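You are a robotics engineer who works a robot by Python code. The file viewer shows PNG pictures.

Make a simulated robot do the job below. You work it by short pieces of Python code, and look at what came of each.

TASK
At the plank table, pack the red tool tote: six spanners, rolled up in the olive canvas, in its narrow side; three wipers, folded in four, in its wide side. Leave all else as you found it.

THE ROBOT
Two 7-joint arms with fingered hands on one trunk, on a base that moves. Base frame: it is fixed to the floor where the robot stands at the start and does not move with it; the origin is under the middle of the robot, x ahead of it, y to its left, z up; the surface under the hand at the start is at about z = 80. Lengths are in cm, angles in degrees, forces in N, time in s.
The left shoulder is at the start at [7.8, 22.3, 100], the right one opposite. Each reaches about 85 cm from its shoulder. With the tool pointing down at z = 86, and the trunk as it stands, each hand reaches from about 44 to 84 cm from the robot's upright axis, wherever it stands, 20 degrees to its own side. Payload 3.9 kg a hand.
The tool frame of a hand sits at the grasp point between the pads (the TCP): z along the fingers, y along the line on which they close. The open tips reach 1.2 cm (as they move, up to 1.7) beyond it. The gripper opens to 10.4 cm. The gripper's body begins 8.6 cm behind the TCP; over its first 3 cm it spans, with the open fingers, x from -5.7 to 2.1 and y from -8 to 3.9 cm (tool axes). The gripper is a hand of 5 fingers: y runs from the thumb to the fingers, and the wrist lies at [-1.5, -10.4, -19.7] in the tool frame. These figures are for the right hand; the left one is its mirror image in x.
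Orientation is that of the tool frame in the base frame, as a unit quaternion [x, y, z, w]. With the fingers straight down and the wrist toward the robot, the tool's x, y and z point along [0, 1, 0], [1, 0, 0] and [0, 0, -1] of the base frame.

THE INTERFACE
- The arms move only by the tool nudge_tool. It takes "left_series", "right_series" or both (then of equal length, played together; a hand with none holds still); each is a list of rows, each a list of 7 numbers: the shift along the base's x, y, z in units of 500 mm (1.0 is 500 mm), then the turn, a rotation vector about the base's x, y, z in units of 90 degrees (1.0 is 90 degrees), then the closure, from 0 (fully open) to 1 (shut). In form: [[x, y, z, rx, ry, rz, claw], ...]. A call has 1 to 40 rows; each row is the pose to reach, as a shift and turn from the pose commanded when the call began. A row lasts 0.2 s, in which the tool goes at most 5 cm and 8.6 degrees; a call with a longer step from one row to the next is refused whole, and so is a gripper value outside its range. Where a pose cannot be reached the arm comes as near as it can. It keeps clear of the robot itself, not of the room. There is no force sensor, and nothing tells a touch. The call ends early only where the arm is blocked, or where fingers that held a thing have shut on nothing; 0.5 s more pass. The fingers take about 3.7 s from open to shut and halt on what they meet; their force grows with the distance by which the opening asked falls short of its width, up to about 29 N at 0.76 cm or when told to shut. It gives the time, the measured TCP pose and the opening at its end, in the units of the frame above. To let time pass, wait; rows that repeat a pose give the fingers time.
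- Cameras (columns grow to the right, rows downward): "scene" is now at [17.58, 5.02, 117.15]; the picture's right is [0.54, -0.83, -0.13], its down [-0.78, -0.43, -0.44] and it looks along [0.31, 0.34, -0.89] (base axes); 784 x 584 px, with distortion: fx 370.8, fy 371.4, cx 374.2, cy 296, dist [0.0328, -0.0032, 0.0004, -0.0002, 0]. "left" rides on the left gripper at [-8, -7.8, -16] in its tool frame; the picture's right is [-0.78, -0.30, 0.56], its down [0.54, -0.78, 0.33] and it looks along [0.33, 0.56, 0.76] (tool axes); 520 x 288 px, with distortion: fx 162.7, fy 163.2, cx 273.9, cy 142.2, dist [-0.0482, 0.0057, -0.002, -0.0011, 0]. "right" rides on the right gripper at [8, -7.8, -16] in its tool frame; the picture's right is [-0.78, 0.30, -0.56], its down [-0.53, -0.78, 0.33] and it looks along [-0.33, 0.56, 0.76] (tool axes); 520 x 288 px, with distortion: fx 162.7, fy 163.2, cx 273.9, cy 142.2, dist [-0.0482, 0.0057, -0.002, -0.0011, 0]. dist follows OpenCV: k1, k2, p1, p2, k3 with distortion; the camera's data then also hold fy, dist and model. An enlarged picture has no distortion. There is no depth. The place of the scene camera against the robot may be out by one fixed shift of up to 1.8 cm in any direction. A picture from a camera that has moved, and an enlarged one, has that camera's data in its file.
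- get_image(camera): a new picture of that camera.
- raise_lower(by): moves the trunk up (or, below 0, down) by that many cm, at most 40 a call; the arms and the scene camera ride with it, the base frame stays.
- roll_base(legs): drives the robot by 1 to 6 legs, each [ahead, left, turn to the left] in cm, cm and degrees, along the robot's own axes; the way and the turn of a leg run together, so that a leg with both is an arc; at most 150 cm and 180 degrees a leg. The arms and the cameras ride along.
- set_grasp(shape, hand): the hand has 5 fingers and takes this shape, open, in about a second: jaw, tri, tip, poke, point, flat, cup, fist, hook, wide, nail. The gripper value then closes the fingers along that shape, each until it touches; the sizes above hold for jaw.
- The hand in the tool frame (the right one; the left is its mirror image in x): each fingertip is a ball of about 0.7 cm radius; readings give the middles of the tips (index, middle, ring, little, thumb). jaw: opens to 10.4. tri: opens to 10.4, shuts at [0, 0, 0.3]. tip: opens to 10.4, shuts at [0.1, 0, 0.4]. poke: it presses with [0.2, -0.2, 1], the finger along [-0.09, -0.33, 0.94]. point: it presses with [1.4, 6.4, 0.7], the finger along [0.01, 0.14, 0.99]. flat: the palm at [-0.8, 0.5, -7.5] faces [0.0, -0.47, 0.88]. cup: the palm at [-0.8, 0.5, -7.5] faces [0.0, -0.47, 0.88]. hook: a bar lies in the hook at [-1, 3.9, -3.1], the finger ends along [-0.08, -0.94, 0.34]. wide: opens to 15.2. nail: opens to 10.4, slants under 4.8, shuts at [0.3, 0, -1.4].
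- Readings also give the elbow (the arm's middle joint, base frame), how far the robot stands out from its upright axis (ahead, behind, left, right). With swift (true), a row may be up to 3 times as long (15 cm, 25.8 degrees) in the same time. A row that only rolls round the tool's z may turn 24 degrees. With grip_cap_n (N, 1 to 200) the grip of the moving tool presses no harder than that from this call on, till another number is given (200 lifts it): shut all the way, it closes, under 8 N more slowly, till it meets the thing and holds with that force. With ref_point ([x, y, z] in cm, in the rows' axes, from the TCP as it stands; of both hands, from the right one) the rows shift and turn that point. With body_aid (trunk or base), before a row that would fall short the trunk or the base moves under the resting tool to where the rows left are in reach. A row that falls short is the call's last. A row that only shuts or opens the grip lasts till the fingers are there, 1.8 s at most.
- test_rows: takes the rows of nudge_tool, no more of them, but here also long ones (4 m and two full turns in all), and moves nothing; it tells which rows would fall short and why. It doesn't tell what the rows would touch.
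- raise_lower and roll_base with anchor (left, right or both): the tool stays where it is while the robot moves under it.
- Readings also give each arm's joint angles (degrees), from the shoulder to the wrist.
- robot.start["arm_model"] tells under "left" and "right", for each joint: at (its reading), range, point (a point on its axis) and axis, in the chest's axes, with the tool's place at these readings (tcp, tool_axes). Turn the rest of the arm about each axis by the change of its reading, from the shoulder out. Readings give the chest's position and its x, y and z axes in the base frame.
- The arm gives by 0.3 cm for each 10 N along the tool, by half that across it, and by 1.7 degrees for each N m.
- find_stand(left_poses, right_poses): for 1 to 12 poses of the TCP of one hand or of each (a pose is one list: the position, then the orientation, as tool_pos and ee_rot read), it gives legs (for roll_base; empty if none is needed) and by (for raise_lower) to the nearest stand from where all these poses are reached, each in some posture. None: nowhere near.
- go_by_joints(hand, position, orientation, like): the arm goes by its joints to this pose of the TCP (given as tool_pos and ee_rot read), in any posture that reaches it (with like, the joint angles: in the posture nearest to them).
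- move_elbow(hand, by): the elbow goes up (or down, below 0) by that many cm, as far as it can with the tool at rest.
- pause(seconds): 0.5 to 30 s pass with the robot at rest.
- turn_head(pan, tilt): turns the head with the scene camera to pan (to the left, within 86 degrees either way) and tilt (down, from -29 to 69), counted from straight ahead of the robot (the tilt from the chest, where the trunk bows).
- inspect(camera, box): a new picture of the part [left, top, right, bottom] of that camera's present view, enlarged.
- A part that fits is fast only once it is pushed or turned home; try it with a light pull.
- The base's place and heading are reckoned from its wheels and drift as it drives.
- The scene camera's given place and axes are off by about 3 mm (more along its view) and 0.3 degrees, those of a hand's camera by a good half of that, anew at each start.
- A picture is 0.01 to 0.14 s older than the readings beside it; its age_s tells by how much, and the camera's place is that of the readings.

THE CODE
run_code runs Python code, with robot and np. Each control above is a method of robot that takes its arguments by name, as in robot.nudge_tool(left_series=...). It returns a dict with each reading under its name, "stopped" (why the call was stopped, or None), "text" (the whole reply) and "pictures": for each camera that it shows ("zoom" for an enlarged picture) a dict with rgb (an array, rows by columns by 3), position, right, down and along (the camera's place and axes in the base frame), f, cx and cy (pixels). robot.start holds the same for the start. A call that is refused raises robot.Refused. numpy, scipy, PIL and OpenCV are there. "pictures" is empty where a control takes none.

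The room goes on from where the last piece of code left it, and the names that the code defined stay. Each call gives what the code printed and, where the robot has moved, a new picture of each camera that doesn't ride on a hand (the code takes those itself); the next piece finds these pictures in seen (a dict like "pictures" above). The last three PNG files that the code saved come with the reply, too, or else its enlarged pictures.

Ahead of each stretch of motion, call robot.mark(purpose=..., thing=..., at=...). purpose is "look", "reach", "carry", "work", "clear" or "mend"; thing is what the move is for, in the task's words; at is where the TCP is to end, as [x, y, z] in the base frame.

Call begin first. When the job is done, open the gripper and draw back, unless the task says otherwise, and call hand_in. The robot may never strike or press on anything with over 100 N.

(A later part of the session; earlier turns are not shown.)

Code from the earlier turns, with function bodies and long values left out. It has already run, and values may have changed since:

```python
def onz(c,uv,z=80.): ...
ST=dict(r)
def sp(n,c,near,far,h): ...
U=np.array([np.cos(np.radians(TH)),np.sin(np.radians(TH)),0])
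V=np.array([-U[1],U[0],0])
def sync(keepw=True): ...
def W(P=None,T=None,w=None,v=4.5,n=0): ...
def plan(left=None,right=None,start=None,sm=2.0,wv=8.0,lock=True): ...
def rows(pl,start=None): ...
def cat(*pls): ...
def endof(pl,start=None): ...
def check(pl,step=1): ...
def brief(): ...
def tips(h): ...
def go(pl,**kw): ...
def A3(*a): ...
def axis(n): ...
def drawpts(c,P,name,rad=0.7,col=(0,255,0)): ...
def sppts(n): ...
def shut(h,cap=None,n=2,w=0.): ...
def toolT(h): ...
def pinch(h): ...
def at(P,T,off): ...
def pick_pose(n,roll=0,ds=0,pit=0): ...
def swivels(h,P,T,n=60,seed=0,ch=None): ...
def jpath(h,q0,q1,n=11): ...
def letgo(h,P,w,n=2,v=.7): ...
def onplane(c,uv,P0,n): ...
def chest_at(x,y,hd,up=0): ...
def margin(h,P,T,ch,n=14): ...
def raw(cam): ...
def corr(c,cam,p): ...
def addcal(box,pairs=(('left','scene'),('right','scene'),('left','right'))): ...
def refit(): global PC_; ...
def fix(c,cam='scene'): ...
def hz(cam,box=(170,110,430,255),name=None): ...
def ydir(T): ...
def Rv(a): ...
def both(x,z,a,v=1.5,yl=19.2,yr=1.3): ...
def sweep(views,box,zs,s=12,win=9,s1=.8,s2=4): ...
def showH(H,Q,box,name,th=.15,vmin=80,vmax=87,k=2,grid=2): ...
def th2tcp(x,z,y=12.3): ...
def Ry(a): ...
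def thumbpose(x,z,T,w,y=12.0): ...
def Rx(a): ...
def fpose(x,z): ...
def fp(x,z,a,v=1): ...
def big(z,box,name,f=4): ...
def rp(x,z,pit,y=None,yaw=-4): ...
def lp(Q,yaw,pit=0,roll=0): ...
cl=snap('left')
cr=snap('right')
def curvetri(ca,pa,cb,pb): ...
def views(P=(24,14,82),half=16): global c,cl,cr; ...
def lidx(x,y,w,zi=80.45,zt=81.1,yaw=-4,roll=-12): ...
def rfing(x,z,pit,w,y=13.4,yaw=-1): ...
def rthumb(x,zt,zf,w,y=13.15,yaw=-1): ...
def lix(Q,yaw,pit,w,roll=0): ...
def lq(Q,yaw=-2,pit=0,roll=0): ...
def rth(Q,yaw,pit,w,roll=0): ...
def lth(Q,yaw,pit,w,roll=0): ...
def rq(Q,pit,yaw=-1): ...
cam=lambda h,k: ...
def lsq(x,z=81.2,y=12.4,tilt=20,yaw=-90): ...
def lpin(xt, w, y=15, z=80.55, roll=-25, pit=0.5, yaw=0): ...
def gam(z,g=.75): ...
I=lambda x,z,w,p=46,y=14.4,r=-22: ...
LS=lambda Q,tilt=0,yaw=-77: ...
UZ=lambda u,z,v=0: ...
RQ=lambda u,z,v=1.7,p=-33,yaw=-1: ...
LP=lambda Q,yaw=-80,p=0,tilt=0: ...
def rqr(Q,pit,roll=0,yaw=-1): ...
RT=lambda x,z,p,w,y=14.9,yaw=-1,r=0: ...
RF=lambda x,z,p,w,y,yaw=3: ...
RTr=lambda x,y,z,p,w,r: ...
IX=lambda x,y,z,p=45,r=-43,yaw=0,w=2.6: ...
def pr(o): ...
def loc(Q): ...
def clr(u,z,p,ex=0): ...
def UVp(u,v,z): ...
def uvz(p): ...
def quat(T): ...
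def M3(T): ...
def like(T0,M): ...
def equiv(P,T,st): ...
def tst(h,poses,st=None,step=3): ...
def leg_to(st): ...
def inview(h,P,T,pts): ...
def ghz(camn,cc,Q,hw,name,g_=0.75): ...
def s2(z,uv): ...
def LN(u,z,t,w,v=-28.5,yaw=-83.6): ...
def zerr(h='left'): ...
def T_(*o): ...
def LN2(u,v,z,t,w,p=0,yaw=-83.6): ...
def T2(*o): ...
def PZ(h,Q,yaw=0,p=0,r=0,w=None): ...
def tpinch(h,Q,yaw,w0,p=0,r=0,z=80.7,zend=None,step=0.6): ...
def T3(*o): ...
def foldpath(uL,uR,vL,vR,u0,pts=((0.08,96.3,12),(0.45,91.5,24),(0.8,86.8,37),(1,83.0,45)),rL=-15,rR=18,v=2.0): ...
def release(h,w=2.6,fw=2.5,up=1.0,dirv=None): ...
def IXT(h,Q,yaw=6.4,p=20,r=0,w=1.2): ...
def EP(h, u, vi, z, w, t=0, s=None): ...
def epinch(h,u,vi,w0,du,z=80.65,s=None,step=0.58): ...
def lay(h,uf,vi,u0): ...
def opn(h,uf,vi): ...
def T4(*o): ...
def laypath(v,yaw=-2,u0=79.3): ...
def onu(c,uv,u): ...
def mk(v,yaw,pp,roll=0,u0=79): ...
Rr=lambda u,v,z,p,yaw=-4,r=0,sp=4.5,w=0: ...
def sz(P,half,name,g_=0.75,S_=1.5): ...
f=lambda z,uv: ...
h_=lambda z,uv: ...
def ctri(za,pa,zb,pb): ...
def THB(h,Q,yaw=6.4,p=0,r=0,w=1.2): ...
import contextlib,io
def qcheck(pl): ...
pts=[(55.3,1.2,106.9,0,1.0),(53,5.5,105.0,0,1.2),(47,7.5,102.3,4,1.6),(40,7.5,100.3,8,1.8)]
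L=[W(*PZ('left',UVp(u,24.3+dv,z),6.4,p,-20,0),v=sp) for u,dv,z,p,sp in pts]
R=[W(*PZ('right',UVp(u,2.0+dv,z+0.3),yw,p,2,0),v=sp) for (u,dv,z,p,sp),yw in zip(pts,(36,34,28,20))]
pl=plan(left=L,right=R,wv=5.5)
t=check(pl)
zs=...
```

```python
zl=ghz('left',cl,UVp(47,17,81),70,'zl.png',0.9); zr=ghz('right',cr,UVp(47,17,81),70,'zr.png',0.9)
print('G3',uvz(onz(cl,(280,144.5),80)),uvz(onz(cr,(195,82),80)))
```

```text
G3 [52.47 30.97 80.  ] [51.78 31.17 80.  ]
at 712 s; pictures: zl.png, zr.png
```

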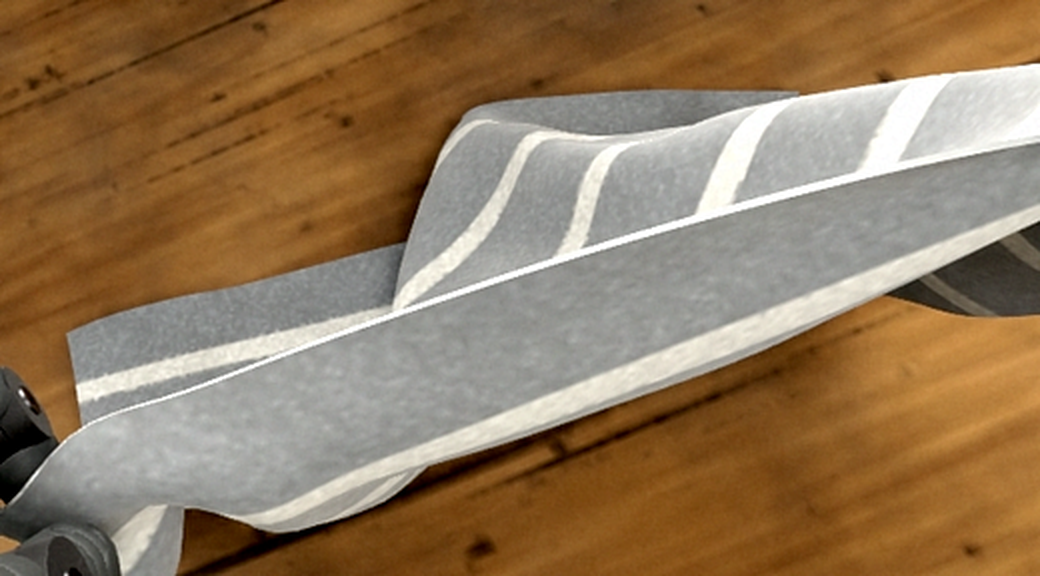

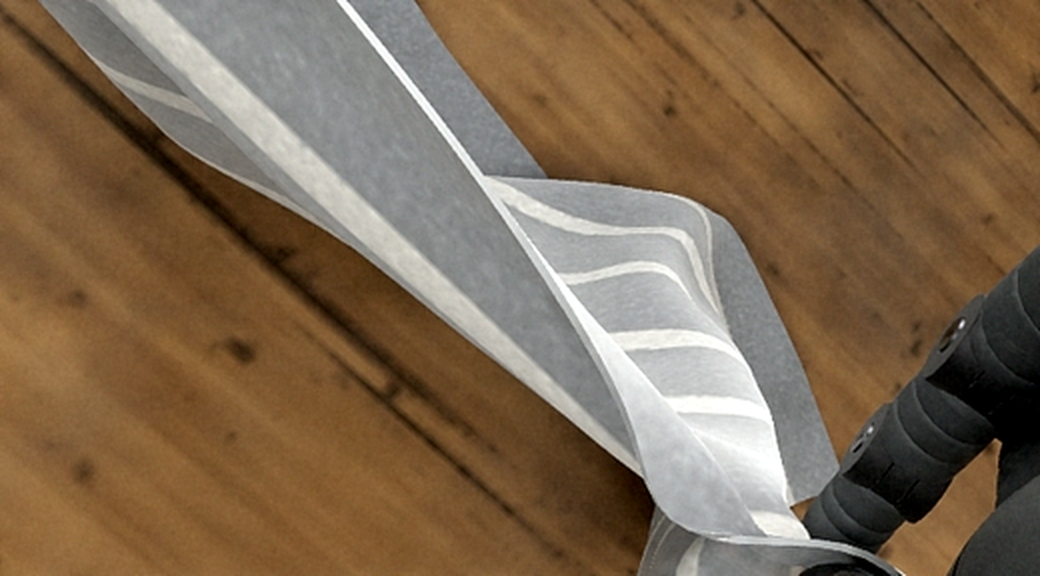

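```python
print('G3',uvz(onz(zl,(68/2,332/2),80)))
print('G2',T3(h_(zl,(798,93)),h_(zr,(839,466))),uvz(onz(zr,(839/2,466/2),80)))
print('far edge meets pleat',uvz(onz(zl,(404/2,243/2),80)),uvz(onz(zr,(545/2,178/2),80)))
print('pleat far end',T3(h_(zl,(475,106)),h_(zr,(715,212))))
print('stripe top1',T3(h_(zl,(485,121)),h_(zr,(703,207))),'stripe2',T3(h_(zl,(540,135)),h_(zr,(680,232))),'3',T3(h_(zl,(615,146)),h_(zr,(665,266))))
print('G1',uvz(onz(zs,(989/1.5,431/1.5),100)), 'small corner in scene',uvz(onz(zs,(927/1.5,516/1.5),80)))
```

```text
G3 [52.31 31.15 80.  ]
G2 ([49.47, 5.59, 81.94], [0.21, 0.21]) [50.58  5.01 80.  ]
far edge meets pleat [50.47 18.83 80.  ] [50.62 19.5  80.  ]
pleat far end ([53.67, 14.65, 81.4], [0.04, 0.04])
stripe top1 ([52.54, 15.1, 82.71], [0.14, 0.14]) stripe2 ([49.91, 15.06, 85.48], [0.05, 0.05]) 3 ([47.44, 14.71, 88.24], [0.02, 0.02])
G1 [ 39.4    4.34 100.  ] small corner in scene [50.03  4.56 80.  ]
at 712 s; pictures: none, as the robot has not moved
```

```python
R=[W(*PZ('right',UVp(40,7.0,100.6),10,8,8,0),v=0.5)]
pl=plan(right=R,wv=3,sm=1); t=check(pl)
if 'every row' in t['text']:
    robot.mark(purpose='work',thing='grey wiper',at=UVp(40,5.5,100.6).tolist())
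    go(pl,grip_cap_n=1.5); brief(); views()
    zs=sz(UVp(40,18,98),16,'zs.png'); zr=ghz('right',cr,np.array(ST['right_tool_pos']),50,'zr.png',0.9)
    print(ST['right_fingertips'],ST['left_fingertips'])
```

```text
rows 7 step 1 | every row is in reach
t 713.8 rows 7 wall 9
left [36.18, 36.14, 100.67] ypr [  6.6    7.92 -19.98] w 0.78 q [63.2, 59.7, -47.1, 119.0, 76.3, -78.4, 51.4] elb [3.8, 58.8, 109.1] err [-0.06 -0.04  0.04]
right [39.0, 11.39, 100.93] ypr [9.76 7.98 7.86] w 0.0 q [124.7, 29.9, -114.3, 124.7, -102.3, 66.3, -73.9] elb [35.4, -22.6, 131.5] err [-0.03  0.01 -0.01]
[[0.07, 0.75, 0.44], [-0.9, -0.46, -5.07], [-2.53, -0.59, -5.86], [-3.69, -0.72, -6.47], [0.12, -0.83, 0.3]] [[-0.24, 0.83, 0.28], [0.84, -0.21, -5.9], [2.5, -0.45, -6.61], [3.72, -0.56, -6.97], [-0.11, -0.58, 0.16]]
at 715 s; pictures: scene, h.png, zs.png, zr.png
```

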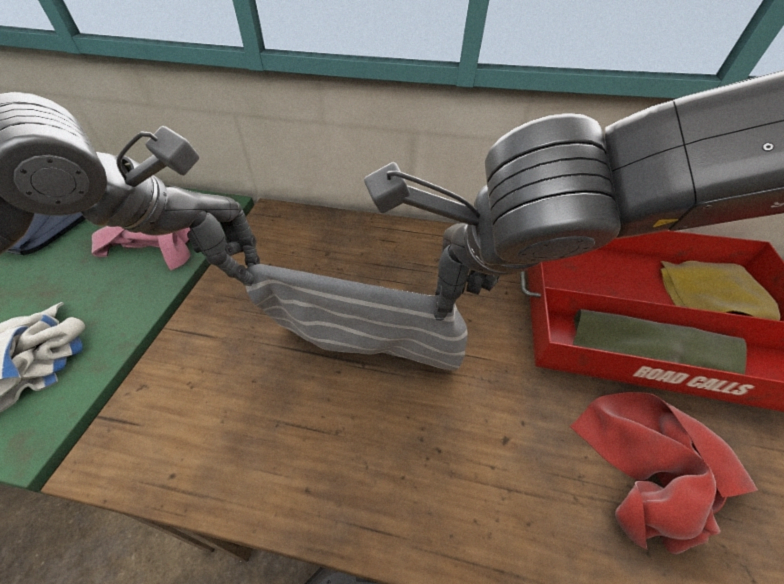

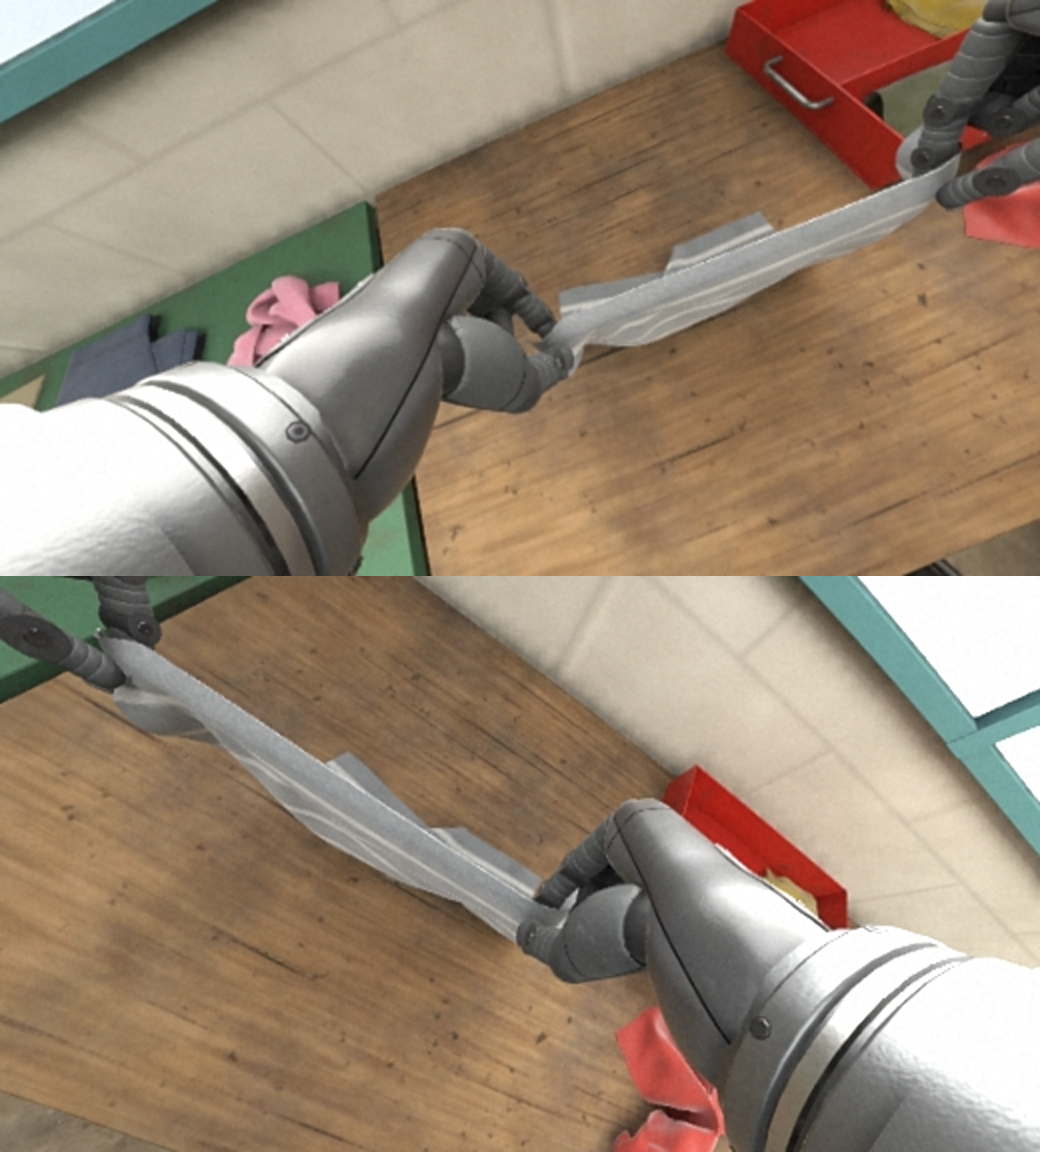

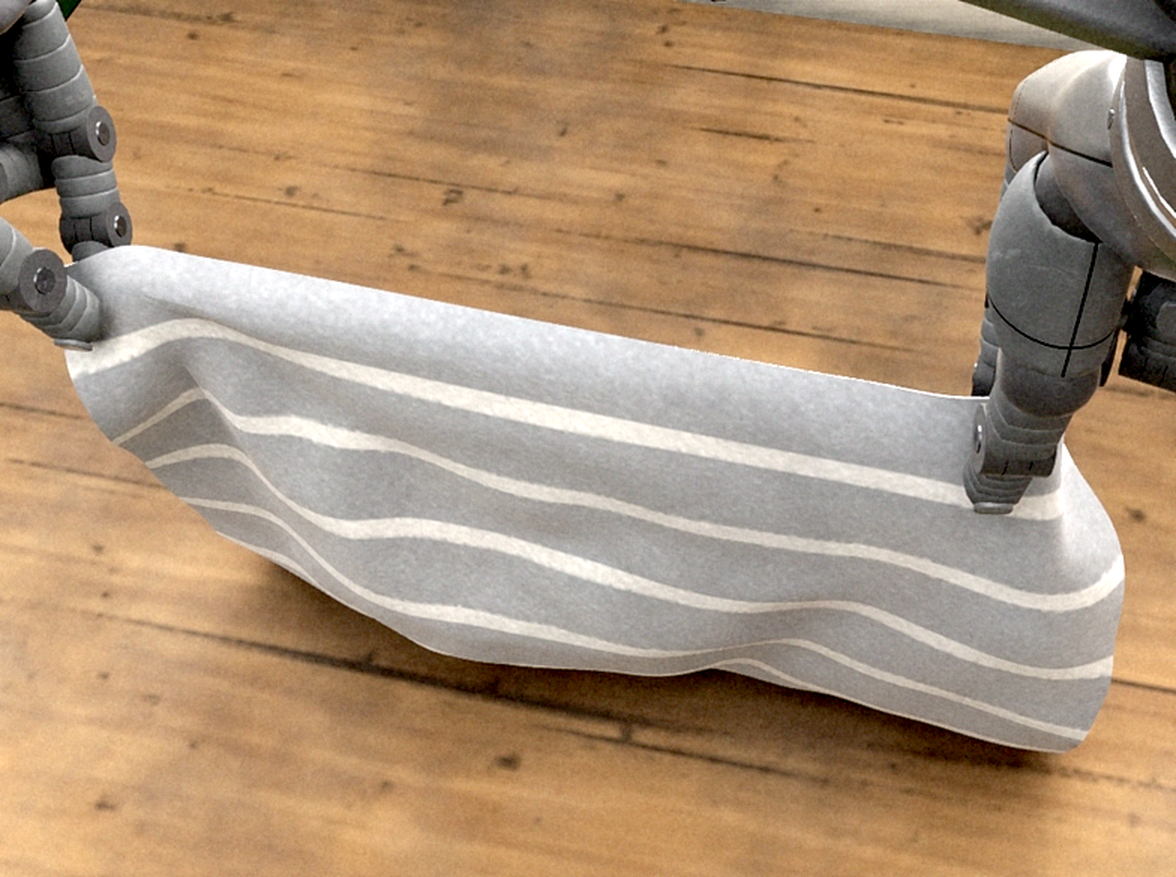

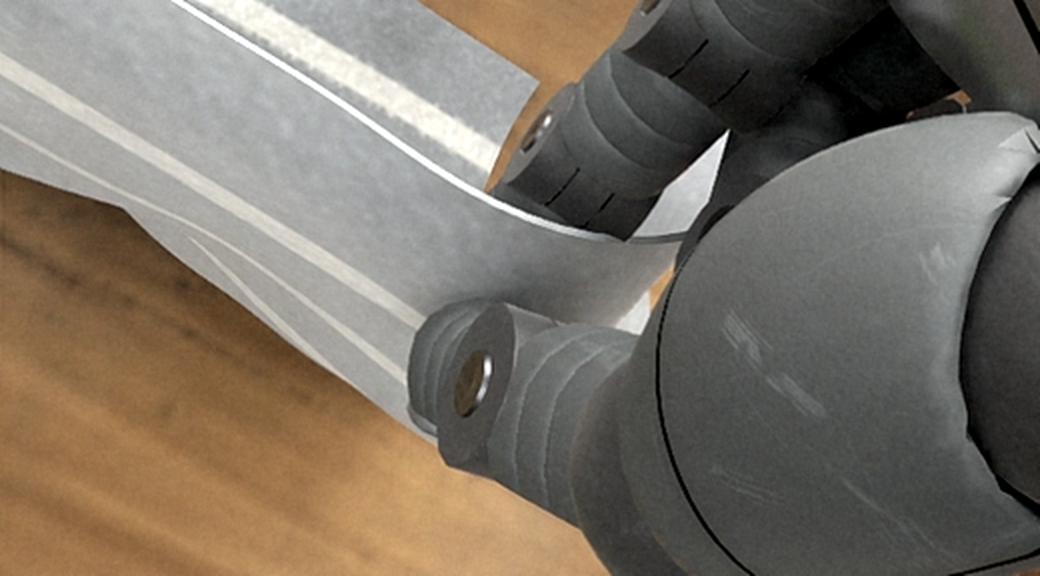

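```python
zl=ghz('left',cl,UVp(47,17,81),70,'zl.png',0.9); zr=ghz('right',cr,UVp(47,17,81),70,'zr.png',0.9)
zl2=ghz('left',cl,np.array(ST['right_tool_pos']),40,'zl2.png',0.9)
print('G2',uvz(onz(cl,(379.5,106.5),80)),'G3',uvz(onz(cl,(280,145),80)))
```

```text
G2 [51.47  3.35 80.  ] G3 [52.37 31.01 80.  ]
at 715 s; pictures: zl.png, zr.png, zl2.png
```

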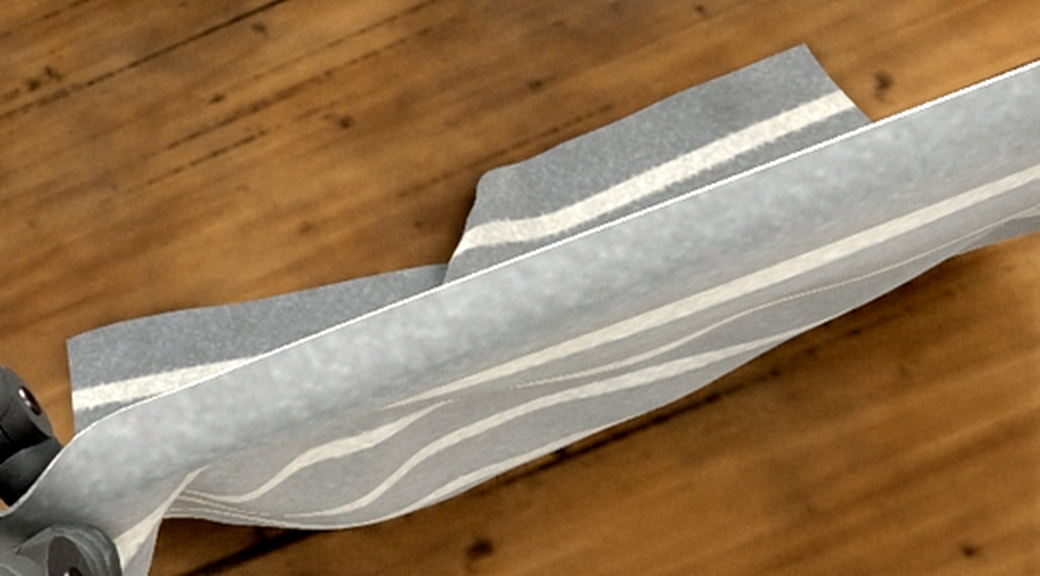

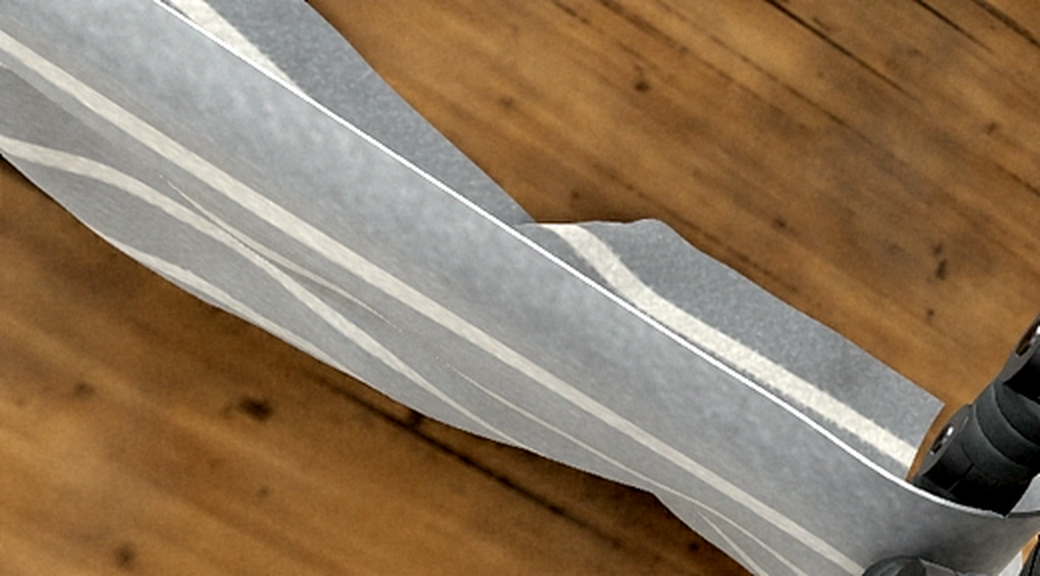

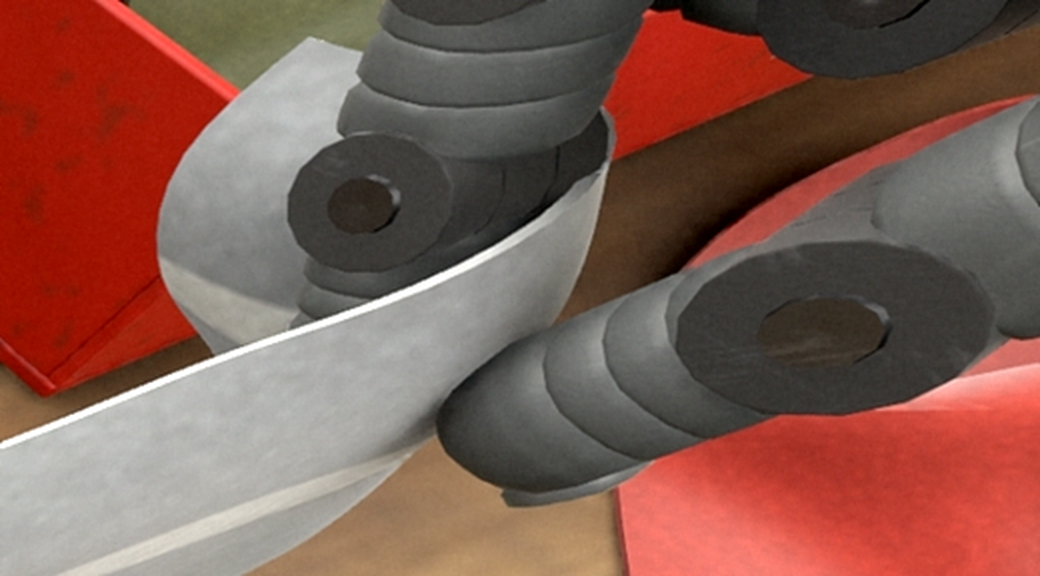

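```python
R=[W(*PZ('right',UVp(40,4.0,100.6),6.4,8,12,0),v=0.55)]
pl=plan(right=R,wv=3,sm=1); t=check(pl)
if 'every row' in t['text']:
    go(pl,grip_cap_n=1.5); brief(); views()
    zs=sz(UVp(40,17,98),17,'zs.png'); zl2=ghz('left',cl,np.array(ST['right_tool_pos']),40,'zl2.png',0.9); zr=ghz('right',cr,np.array(ST['right_tool_pos']),50,'zr.png',0.9)
    print(ST['right_fingertips'],ST['left_fingertips'])
```

```text
rows 7 step 1 | every row is in reach
t 716.3 rows 7 wall 11
left [36.18, 36.05, 100.68] ypr [  6.6    7.92 -19.98] w 0.78 q [63.2, 59.7, -47.1, 119.1, 76.3, -78.3, 51.5] elb [3.8, 58.8, 109.1] err [-0.06 -0.13  0.05]
right [39.3, 8.34, 101.0] ypr [ 6.49  7.97 12.19] w 0.0 q [124.8, 38.1, -115.2, 129.6, -105.3, 65.3, -71.1] elb [34.5, -27.1, 130.3] err [-0.06 -0.03  0.06]
[[0.13, 0.64, 0.42], [-0.9, -0.46, -5.07], [-2.51, -0.73, -5.82], [-3.58, -0.68, -6.53], [0.11, -0.93, 0.29]] [[-0.24, 0.83, 0.28], [0.84, -0.21, -5.9], [2.5, -0.45, -6.61], [3.72, -0.56, -6.97], [-0.11, -0.58, 0.16]]
at 717 s; pictures: scene, zs.png, zl2.png, zr.png
```

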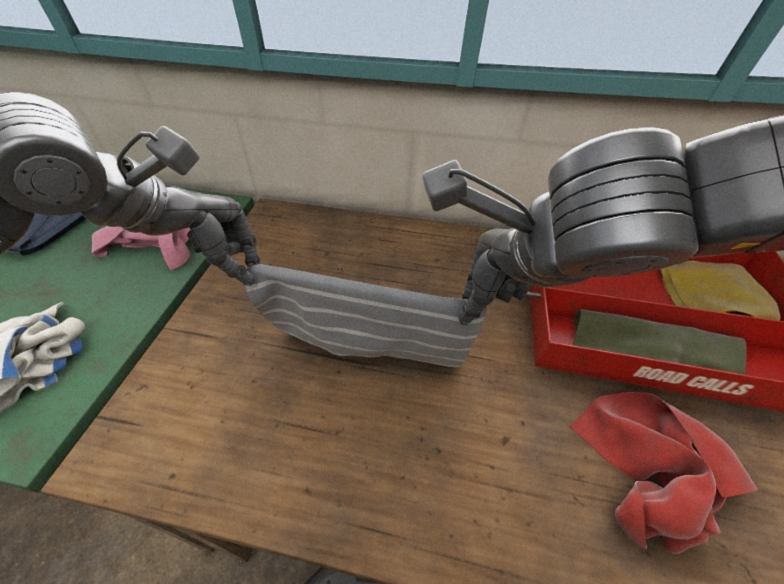

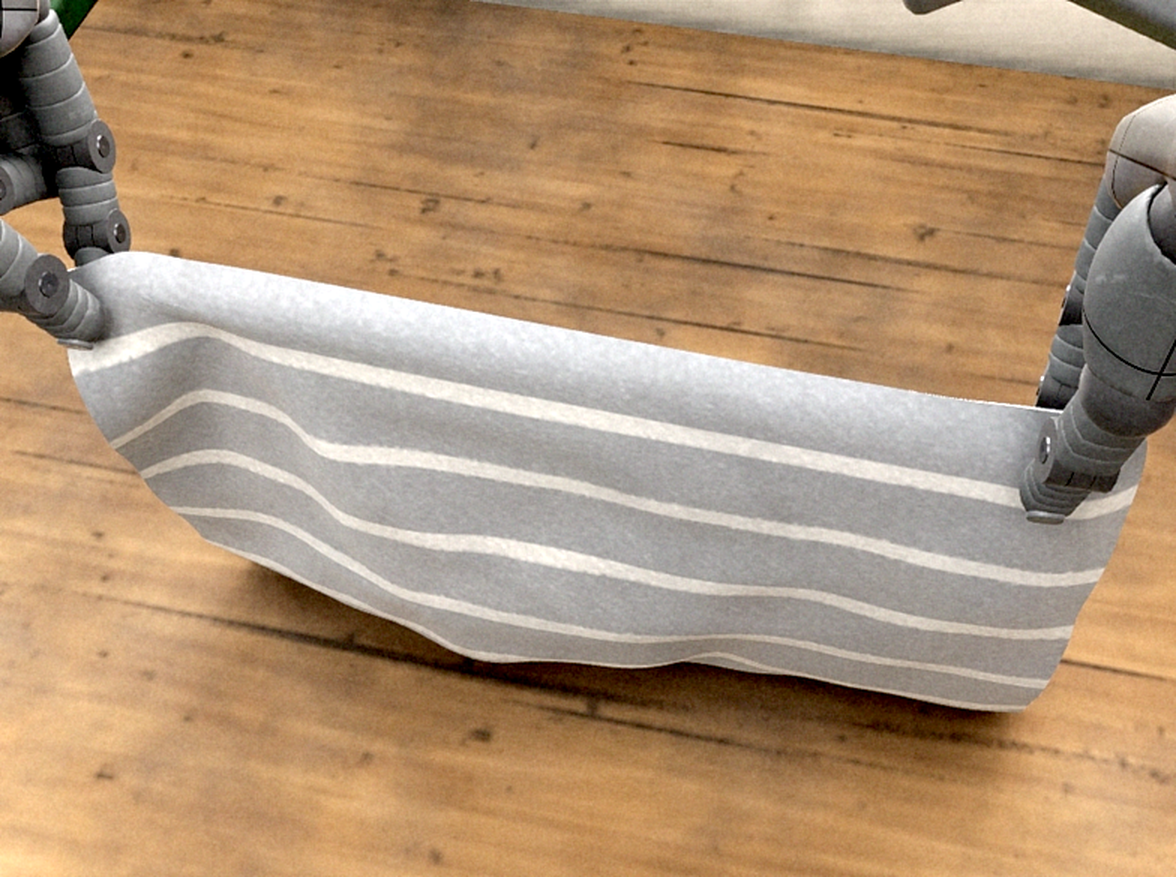

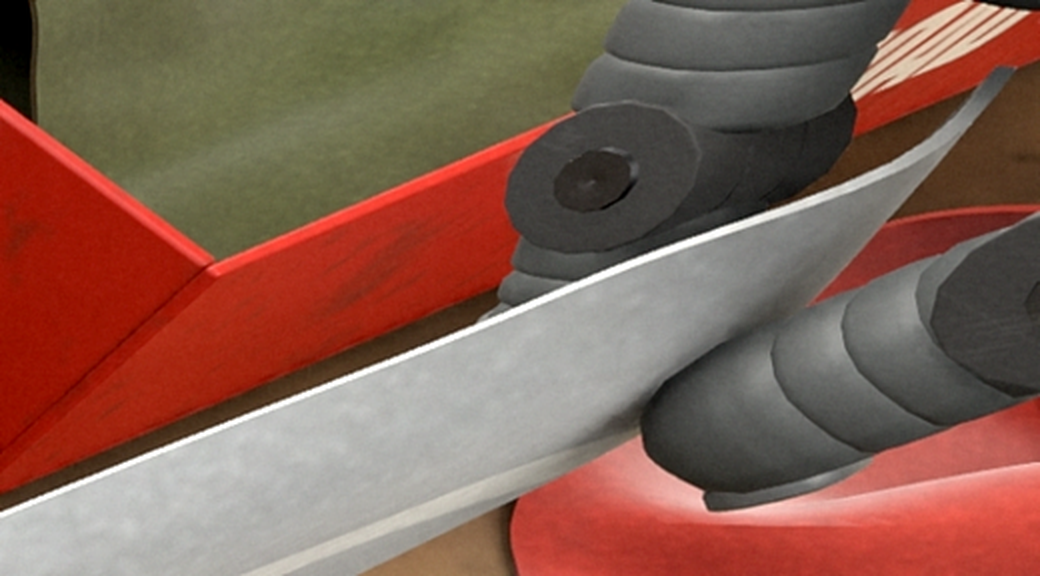

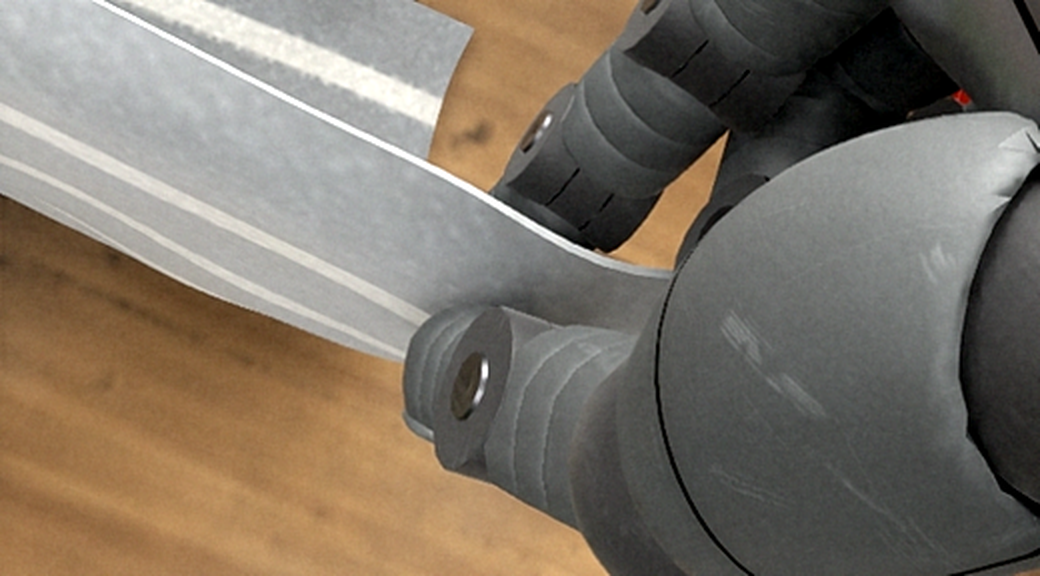

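```python
def ridgeposes(cu,cv,th,roll=25,sep=10,w=7,z=80.6,pitch=0):
    a=np.radians(th); e=np.cos(a)*U+np.sin(a)*V   # across the strip, near->far
    C=UVp(cu,cv,z); yw=6.4+th-90
    return PZ('left',C+e*sep/2,yw,pitch,-roll,w),PZ('right',C-e*sep/2,yw,pitch,roll,w)
def ridgetest(cu,cv,th,roll=25):
    l,r=ridgeposes(cu,cv,th,roll)
    up=np.array([0,0,7.])
    pl=plan(left=[W(l[0]+up,l[1],None),W(l[0],l[1],None)],right=[W(r[0]+up,r[1],None),W(r[0],r[1],None)],wv=8,sm=0)
    with contextlib.redirect_stdout(io.StringIO()): t=check(pl)
    return ' | '.join(x[:230] for x in t['text'].split('\n') if 'fingertips' not in x), round(float(np.linalg.norm(cam('left',l)-cam('right',r))),1)
for cu,cv,th in ((46,15,0),(54,13,0),(50,15,30),(50,15,45),(56,15,30)):
    print(cu,cv,th,ridgetest(cu,cv,th))
```

```text
46 15 0 ('left hand would fall short: row 13, 14 (row 13: the arm is stretched; short by 1.1 cm and 1.0 degrees; the last pose is in reach with the trunk moved by -15.0 cm; with body_aid the robot looks for a place from which the rows are i', 9.3)
54 13 0 ('left hand would fall short: row 10, 11, 12, 13, 14 (row 10: the arm is stretched; short by 0.6 cm and 2.0 degrees; the last pose is in reach with the trunk moved by -20.0 cm; with body_aid the robot looks for a place from which th', 9.3)
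50 15 30 ('every row is in reach', 9.3)
50 15 45 ('every row is in reach', 9.3)
56 15 30 ('left hand would fall short: row 8, 9, 10 (row 8: the arm is stretched; short by 1.1 cm and 2.0 degrees; the last pose is in reach with the trunk moved by -20.0 cm; with body_aid the robot looks for a place from which the rows are ', 9.3)
at 717 s; pictures: scene
```

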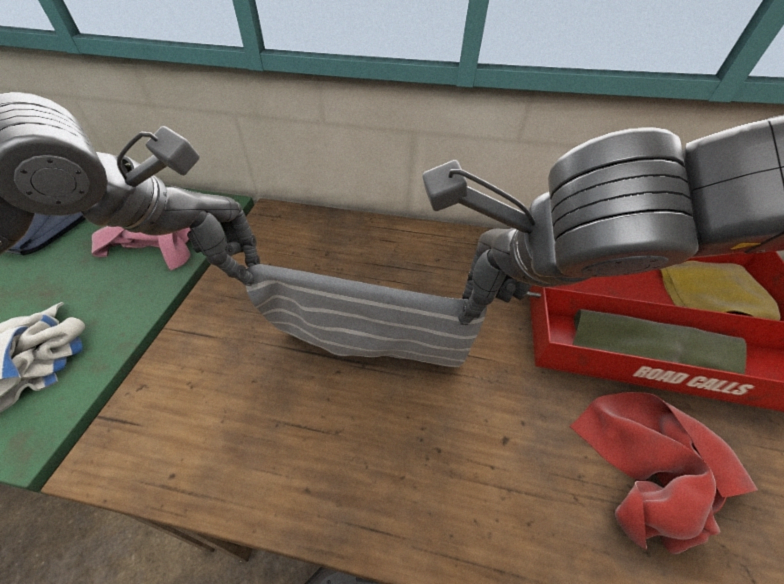

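```python
for cu,cv,th,rl in ((44,17,0,25),(42,17,0,25),(45,17,12,25),(47,17,20,25),(45,17,12,28),(45,17,20,28)):
    print(cu,cv,th,rl,ridgetest(cu,cv,th,rl))
```

```text
44 17 0 25 ('every row is in reach', 9.3)
42 17 0 25 ('every row is in reach', 9.3)
45 17 12 25 ('every row is in reach', 9.3)
47 17 20 25 ('every row is in reach', 9.3)
45 17 12 28 ('every row is in reach', 11.2)
45 17 20 28 ('every row is in reach', 11.2)
at 717 s; pictures: scene
```

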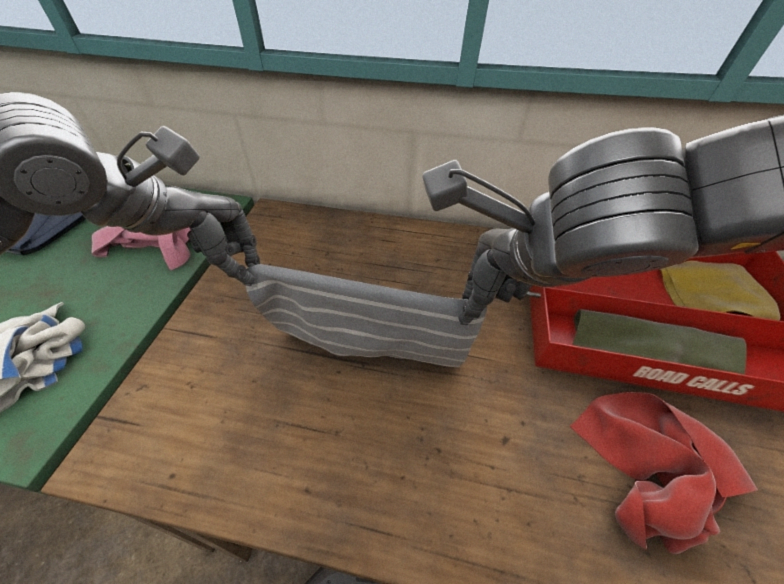

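```python
TH=10; a_=np.radians(TH); U2=np.cos(a_)*U+np.sin(a_)*V; V2=-np.sin(a_)*U+np.cos(a_)*V; C2=UVp(44.5,17,0)
def P2(u,v,z): return C2+u*U2+v*V2+np.array([0,0,z])
def uv2(p): d=np.array(p)-C2; return np.round([d@U2,d@V2,p[2]],2)
YW=6.4+TH
def both(pts,vL=14.3,vR=-13.2,rL=-15,rR=14):
    L=[W(*PZ('left',P2(u,vL,z),YW,p,rL,0),v=sp) for u,z,p,sp in pts]
    R=[W(*PZ('right',P2(u,vR,z),YW,p,rR,0),v=sp) for u,z,p,sp in pts]
    return plan(left=L,right=R,wv=5)
pl=both([(3,106.5,3,2.2),(9.5,109.5,0,1.8)]); t=check(pl)
print([round(float(np.linalg.norm(a[0]-b[0])),1) for a,b in zip(pl['left'],pl['right'])])
if 'every row' in t['text']:
    robot.mark(purpose='work',thing='grey wiper',at=P2(9.5,14.3,109.5).tolist())
    go(pl,grip_cap_n=3); brief(); views()
    zs=sz(P2(9.5,0,95),26,'zs.png')
```

```text
rows 12 step 1 | every row is in reach
[28.0, 27.9, 27.8, 27.7, 27.7, 27.7, 27.7, 27.7, 27.7, 27.7, 27.7, 27.7]
t 720.3 rows 12 wall 20
left [47.3, 38.31, 109.88] ypr [ 16.26  -0.16 -14.96] w 0.49 q [80.5, 43.9, -50.5, 99.9, 64.9, -87.4, 52.1] elb [13.3, 55.3, 112.8] err [-0.08 -0.03  0.04]
right [55.16, 11.77, 109.83] ypr [16.63 -0.02 14.2 ] w 0.0 q [123.3, 35.0, -111.1, 96.4, -92.8, 55.1, -111.2] elb [35.2, -25.3, 130.4] err [-0.03 -0.02 -0.01]
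at 721 s; pictures: scene, h.png, zs.png
```

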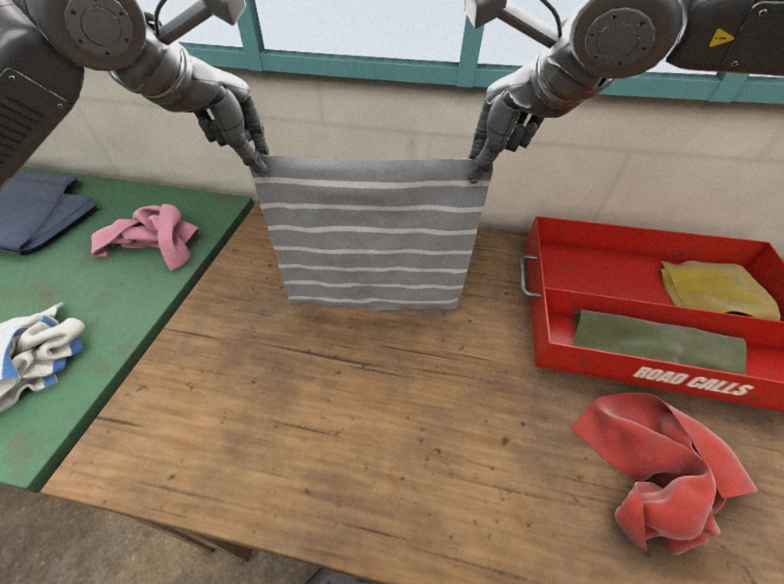

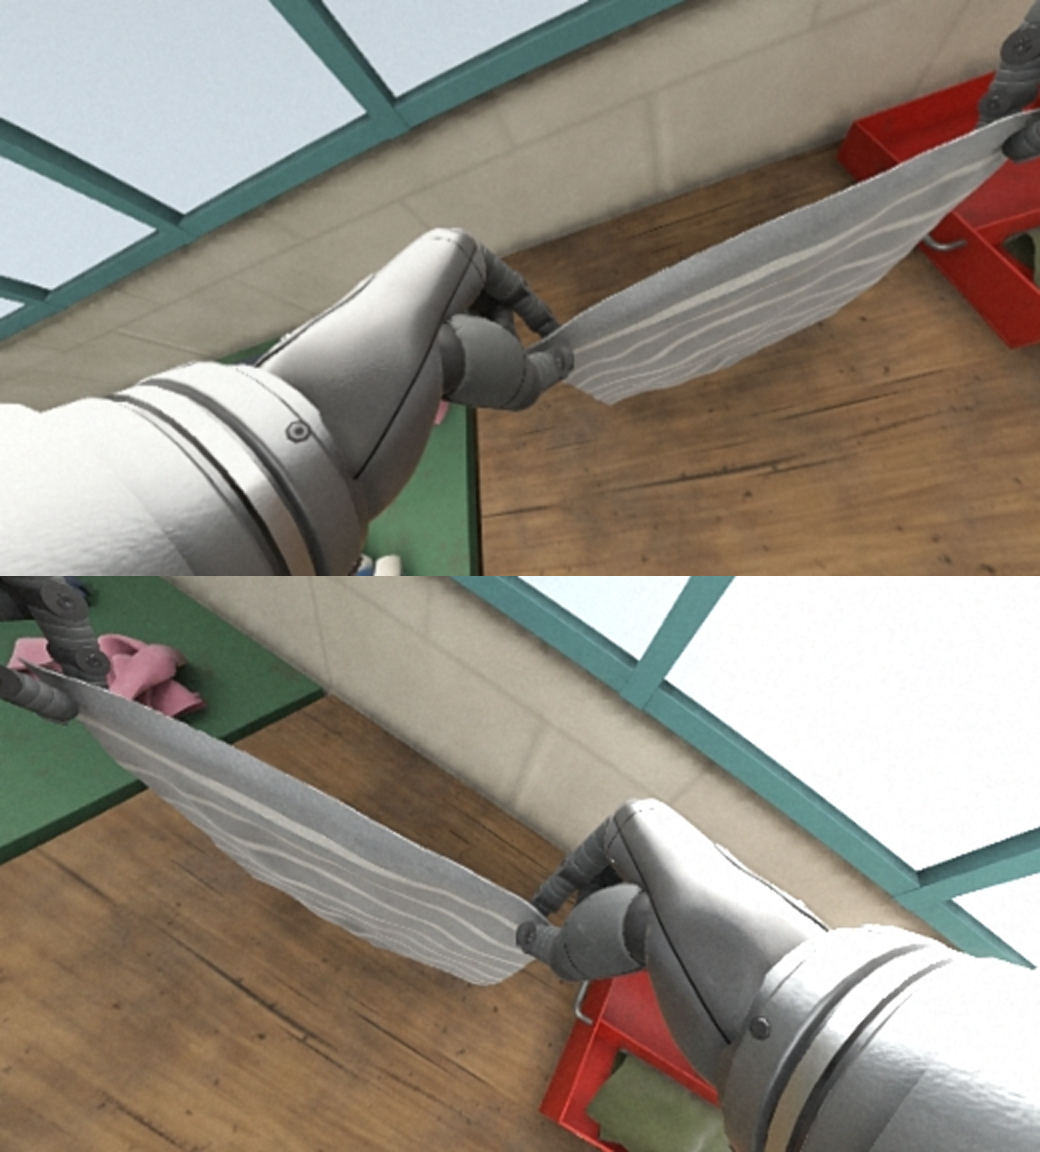

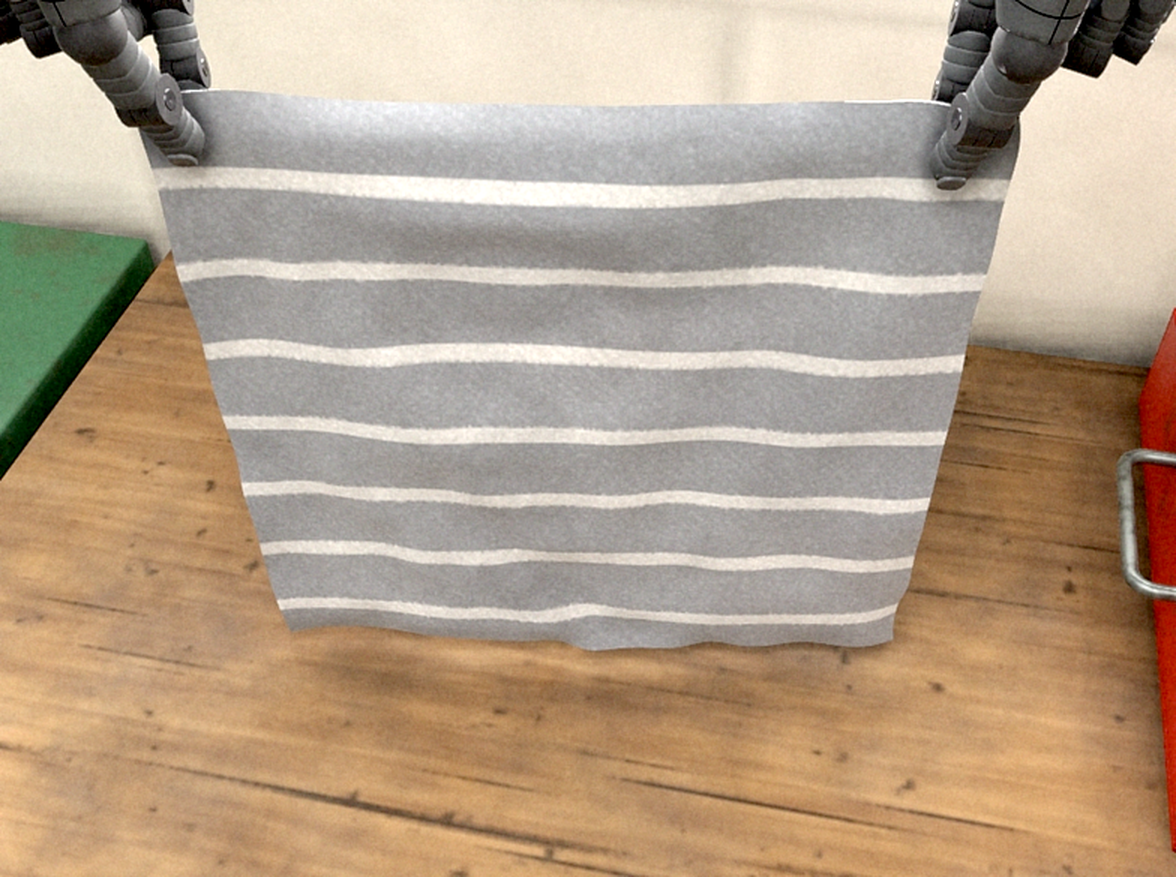

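```python
pl=both([(8.4,107.0,0,1.2),(4.5,104.5,2,1.5),(-1,101.6,6,1.8),(-4.8,99.3,9,1.6)]); t=check(pl)
if 'every row' in t['text']:
    robot.mark(purpose='work',thing='grey wiper',at=P2(-4.8,14.3,99.3).tolist())
    go(pl); brief(); views()
    zl=ghz('left',cl,P2(4,2,81),80,'zl.png',0.9); zr=ghz('right',cr,P2(4,-2,81),80,'zr.png',0.9)
```

```text
rows 14 step 1 | every row is in reach
t 724.9 rows 14 wall 17
left [33.58, 34.34, 99.66] ypr [ 16.5    8.92 -15.27] w 0.49 q [64.7, 58.9, -50.8, 128.5, 67.5, -86.1, 68.9] elb [4.4, 58.7, 109.4] err [-0.13  0.02  0.03]
right [41.51, 7.72, 99.68] ypr [16.3   8.85 14.27] w 0.0 q [121.7, 43.3, -117.3, 125.4, -105.2, 56.1, -87.6] elb [34.2, -29.6, 128.2] err [-0.01 -0.05  0.04]
at 726 s; pictures: scene, h.png, zl.png, zr.png
```

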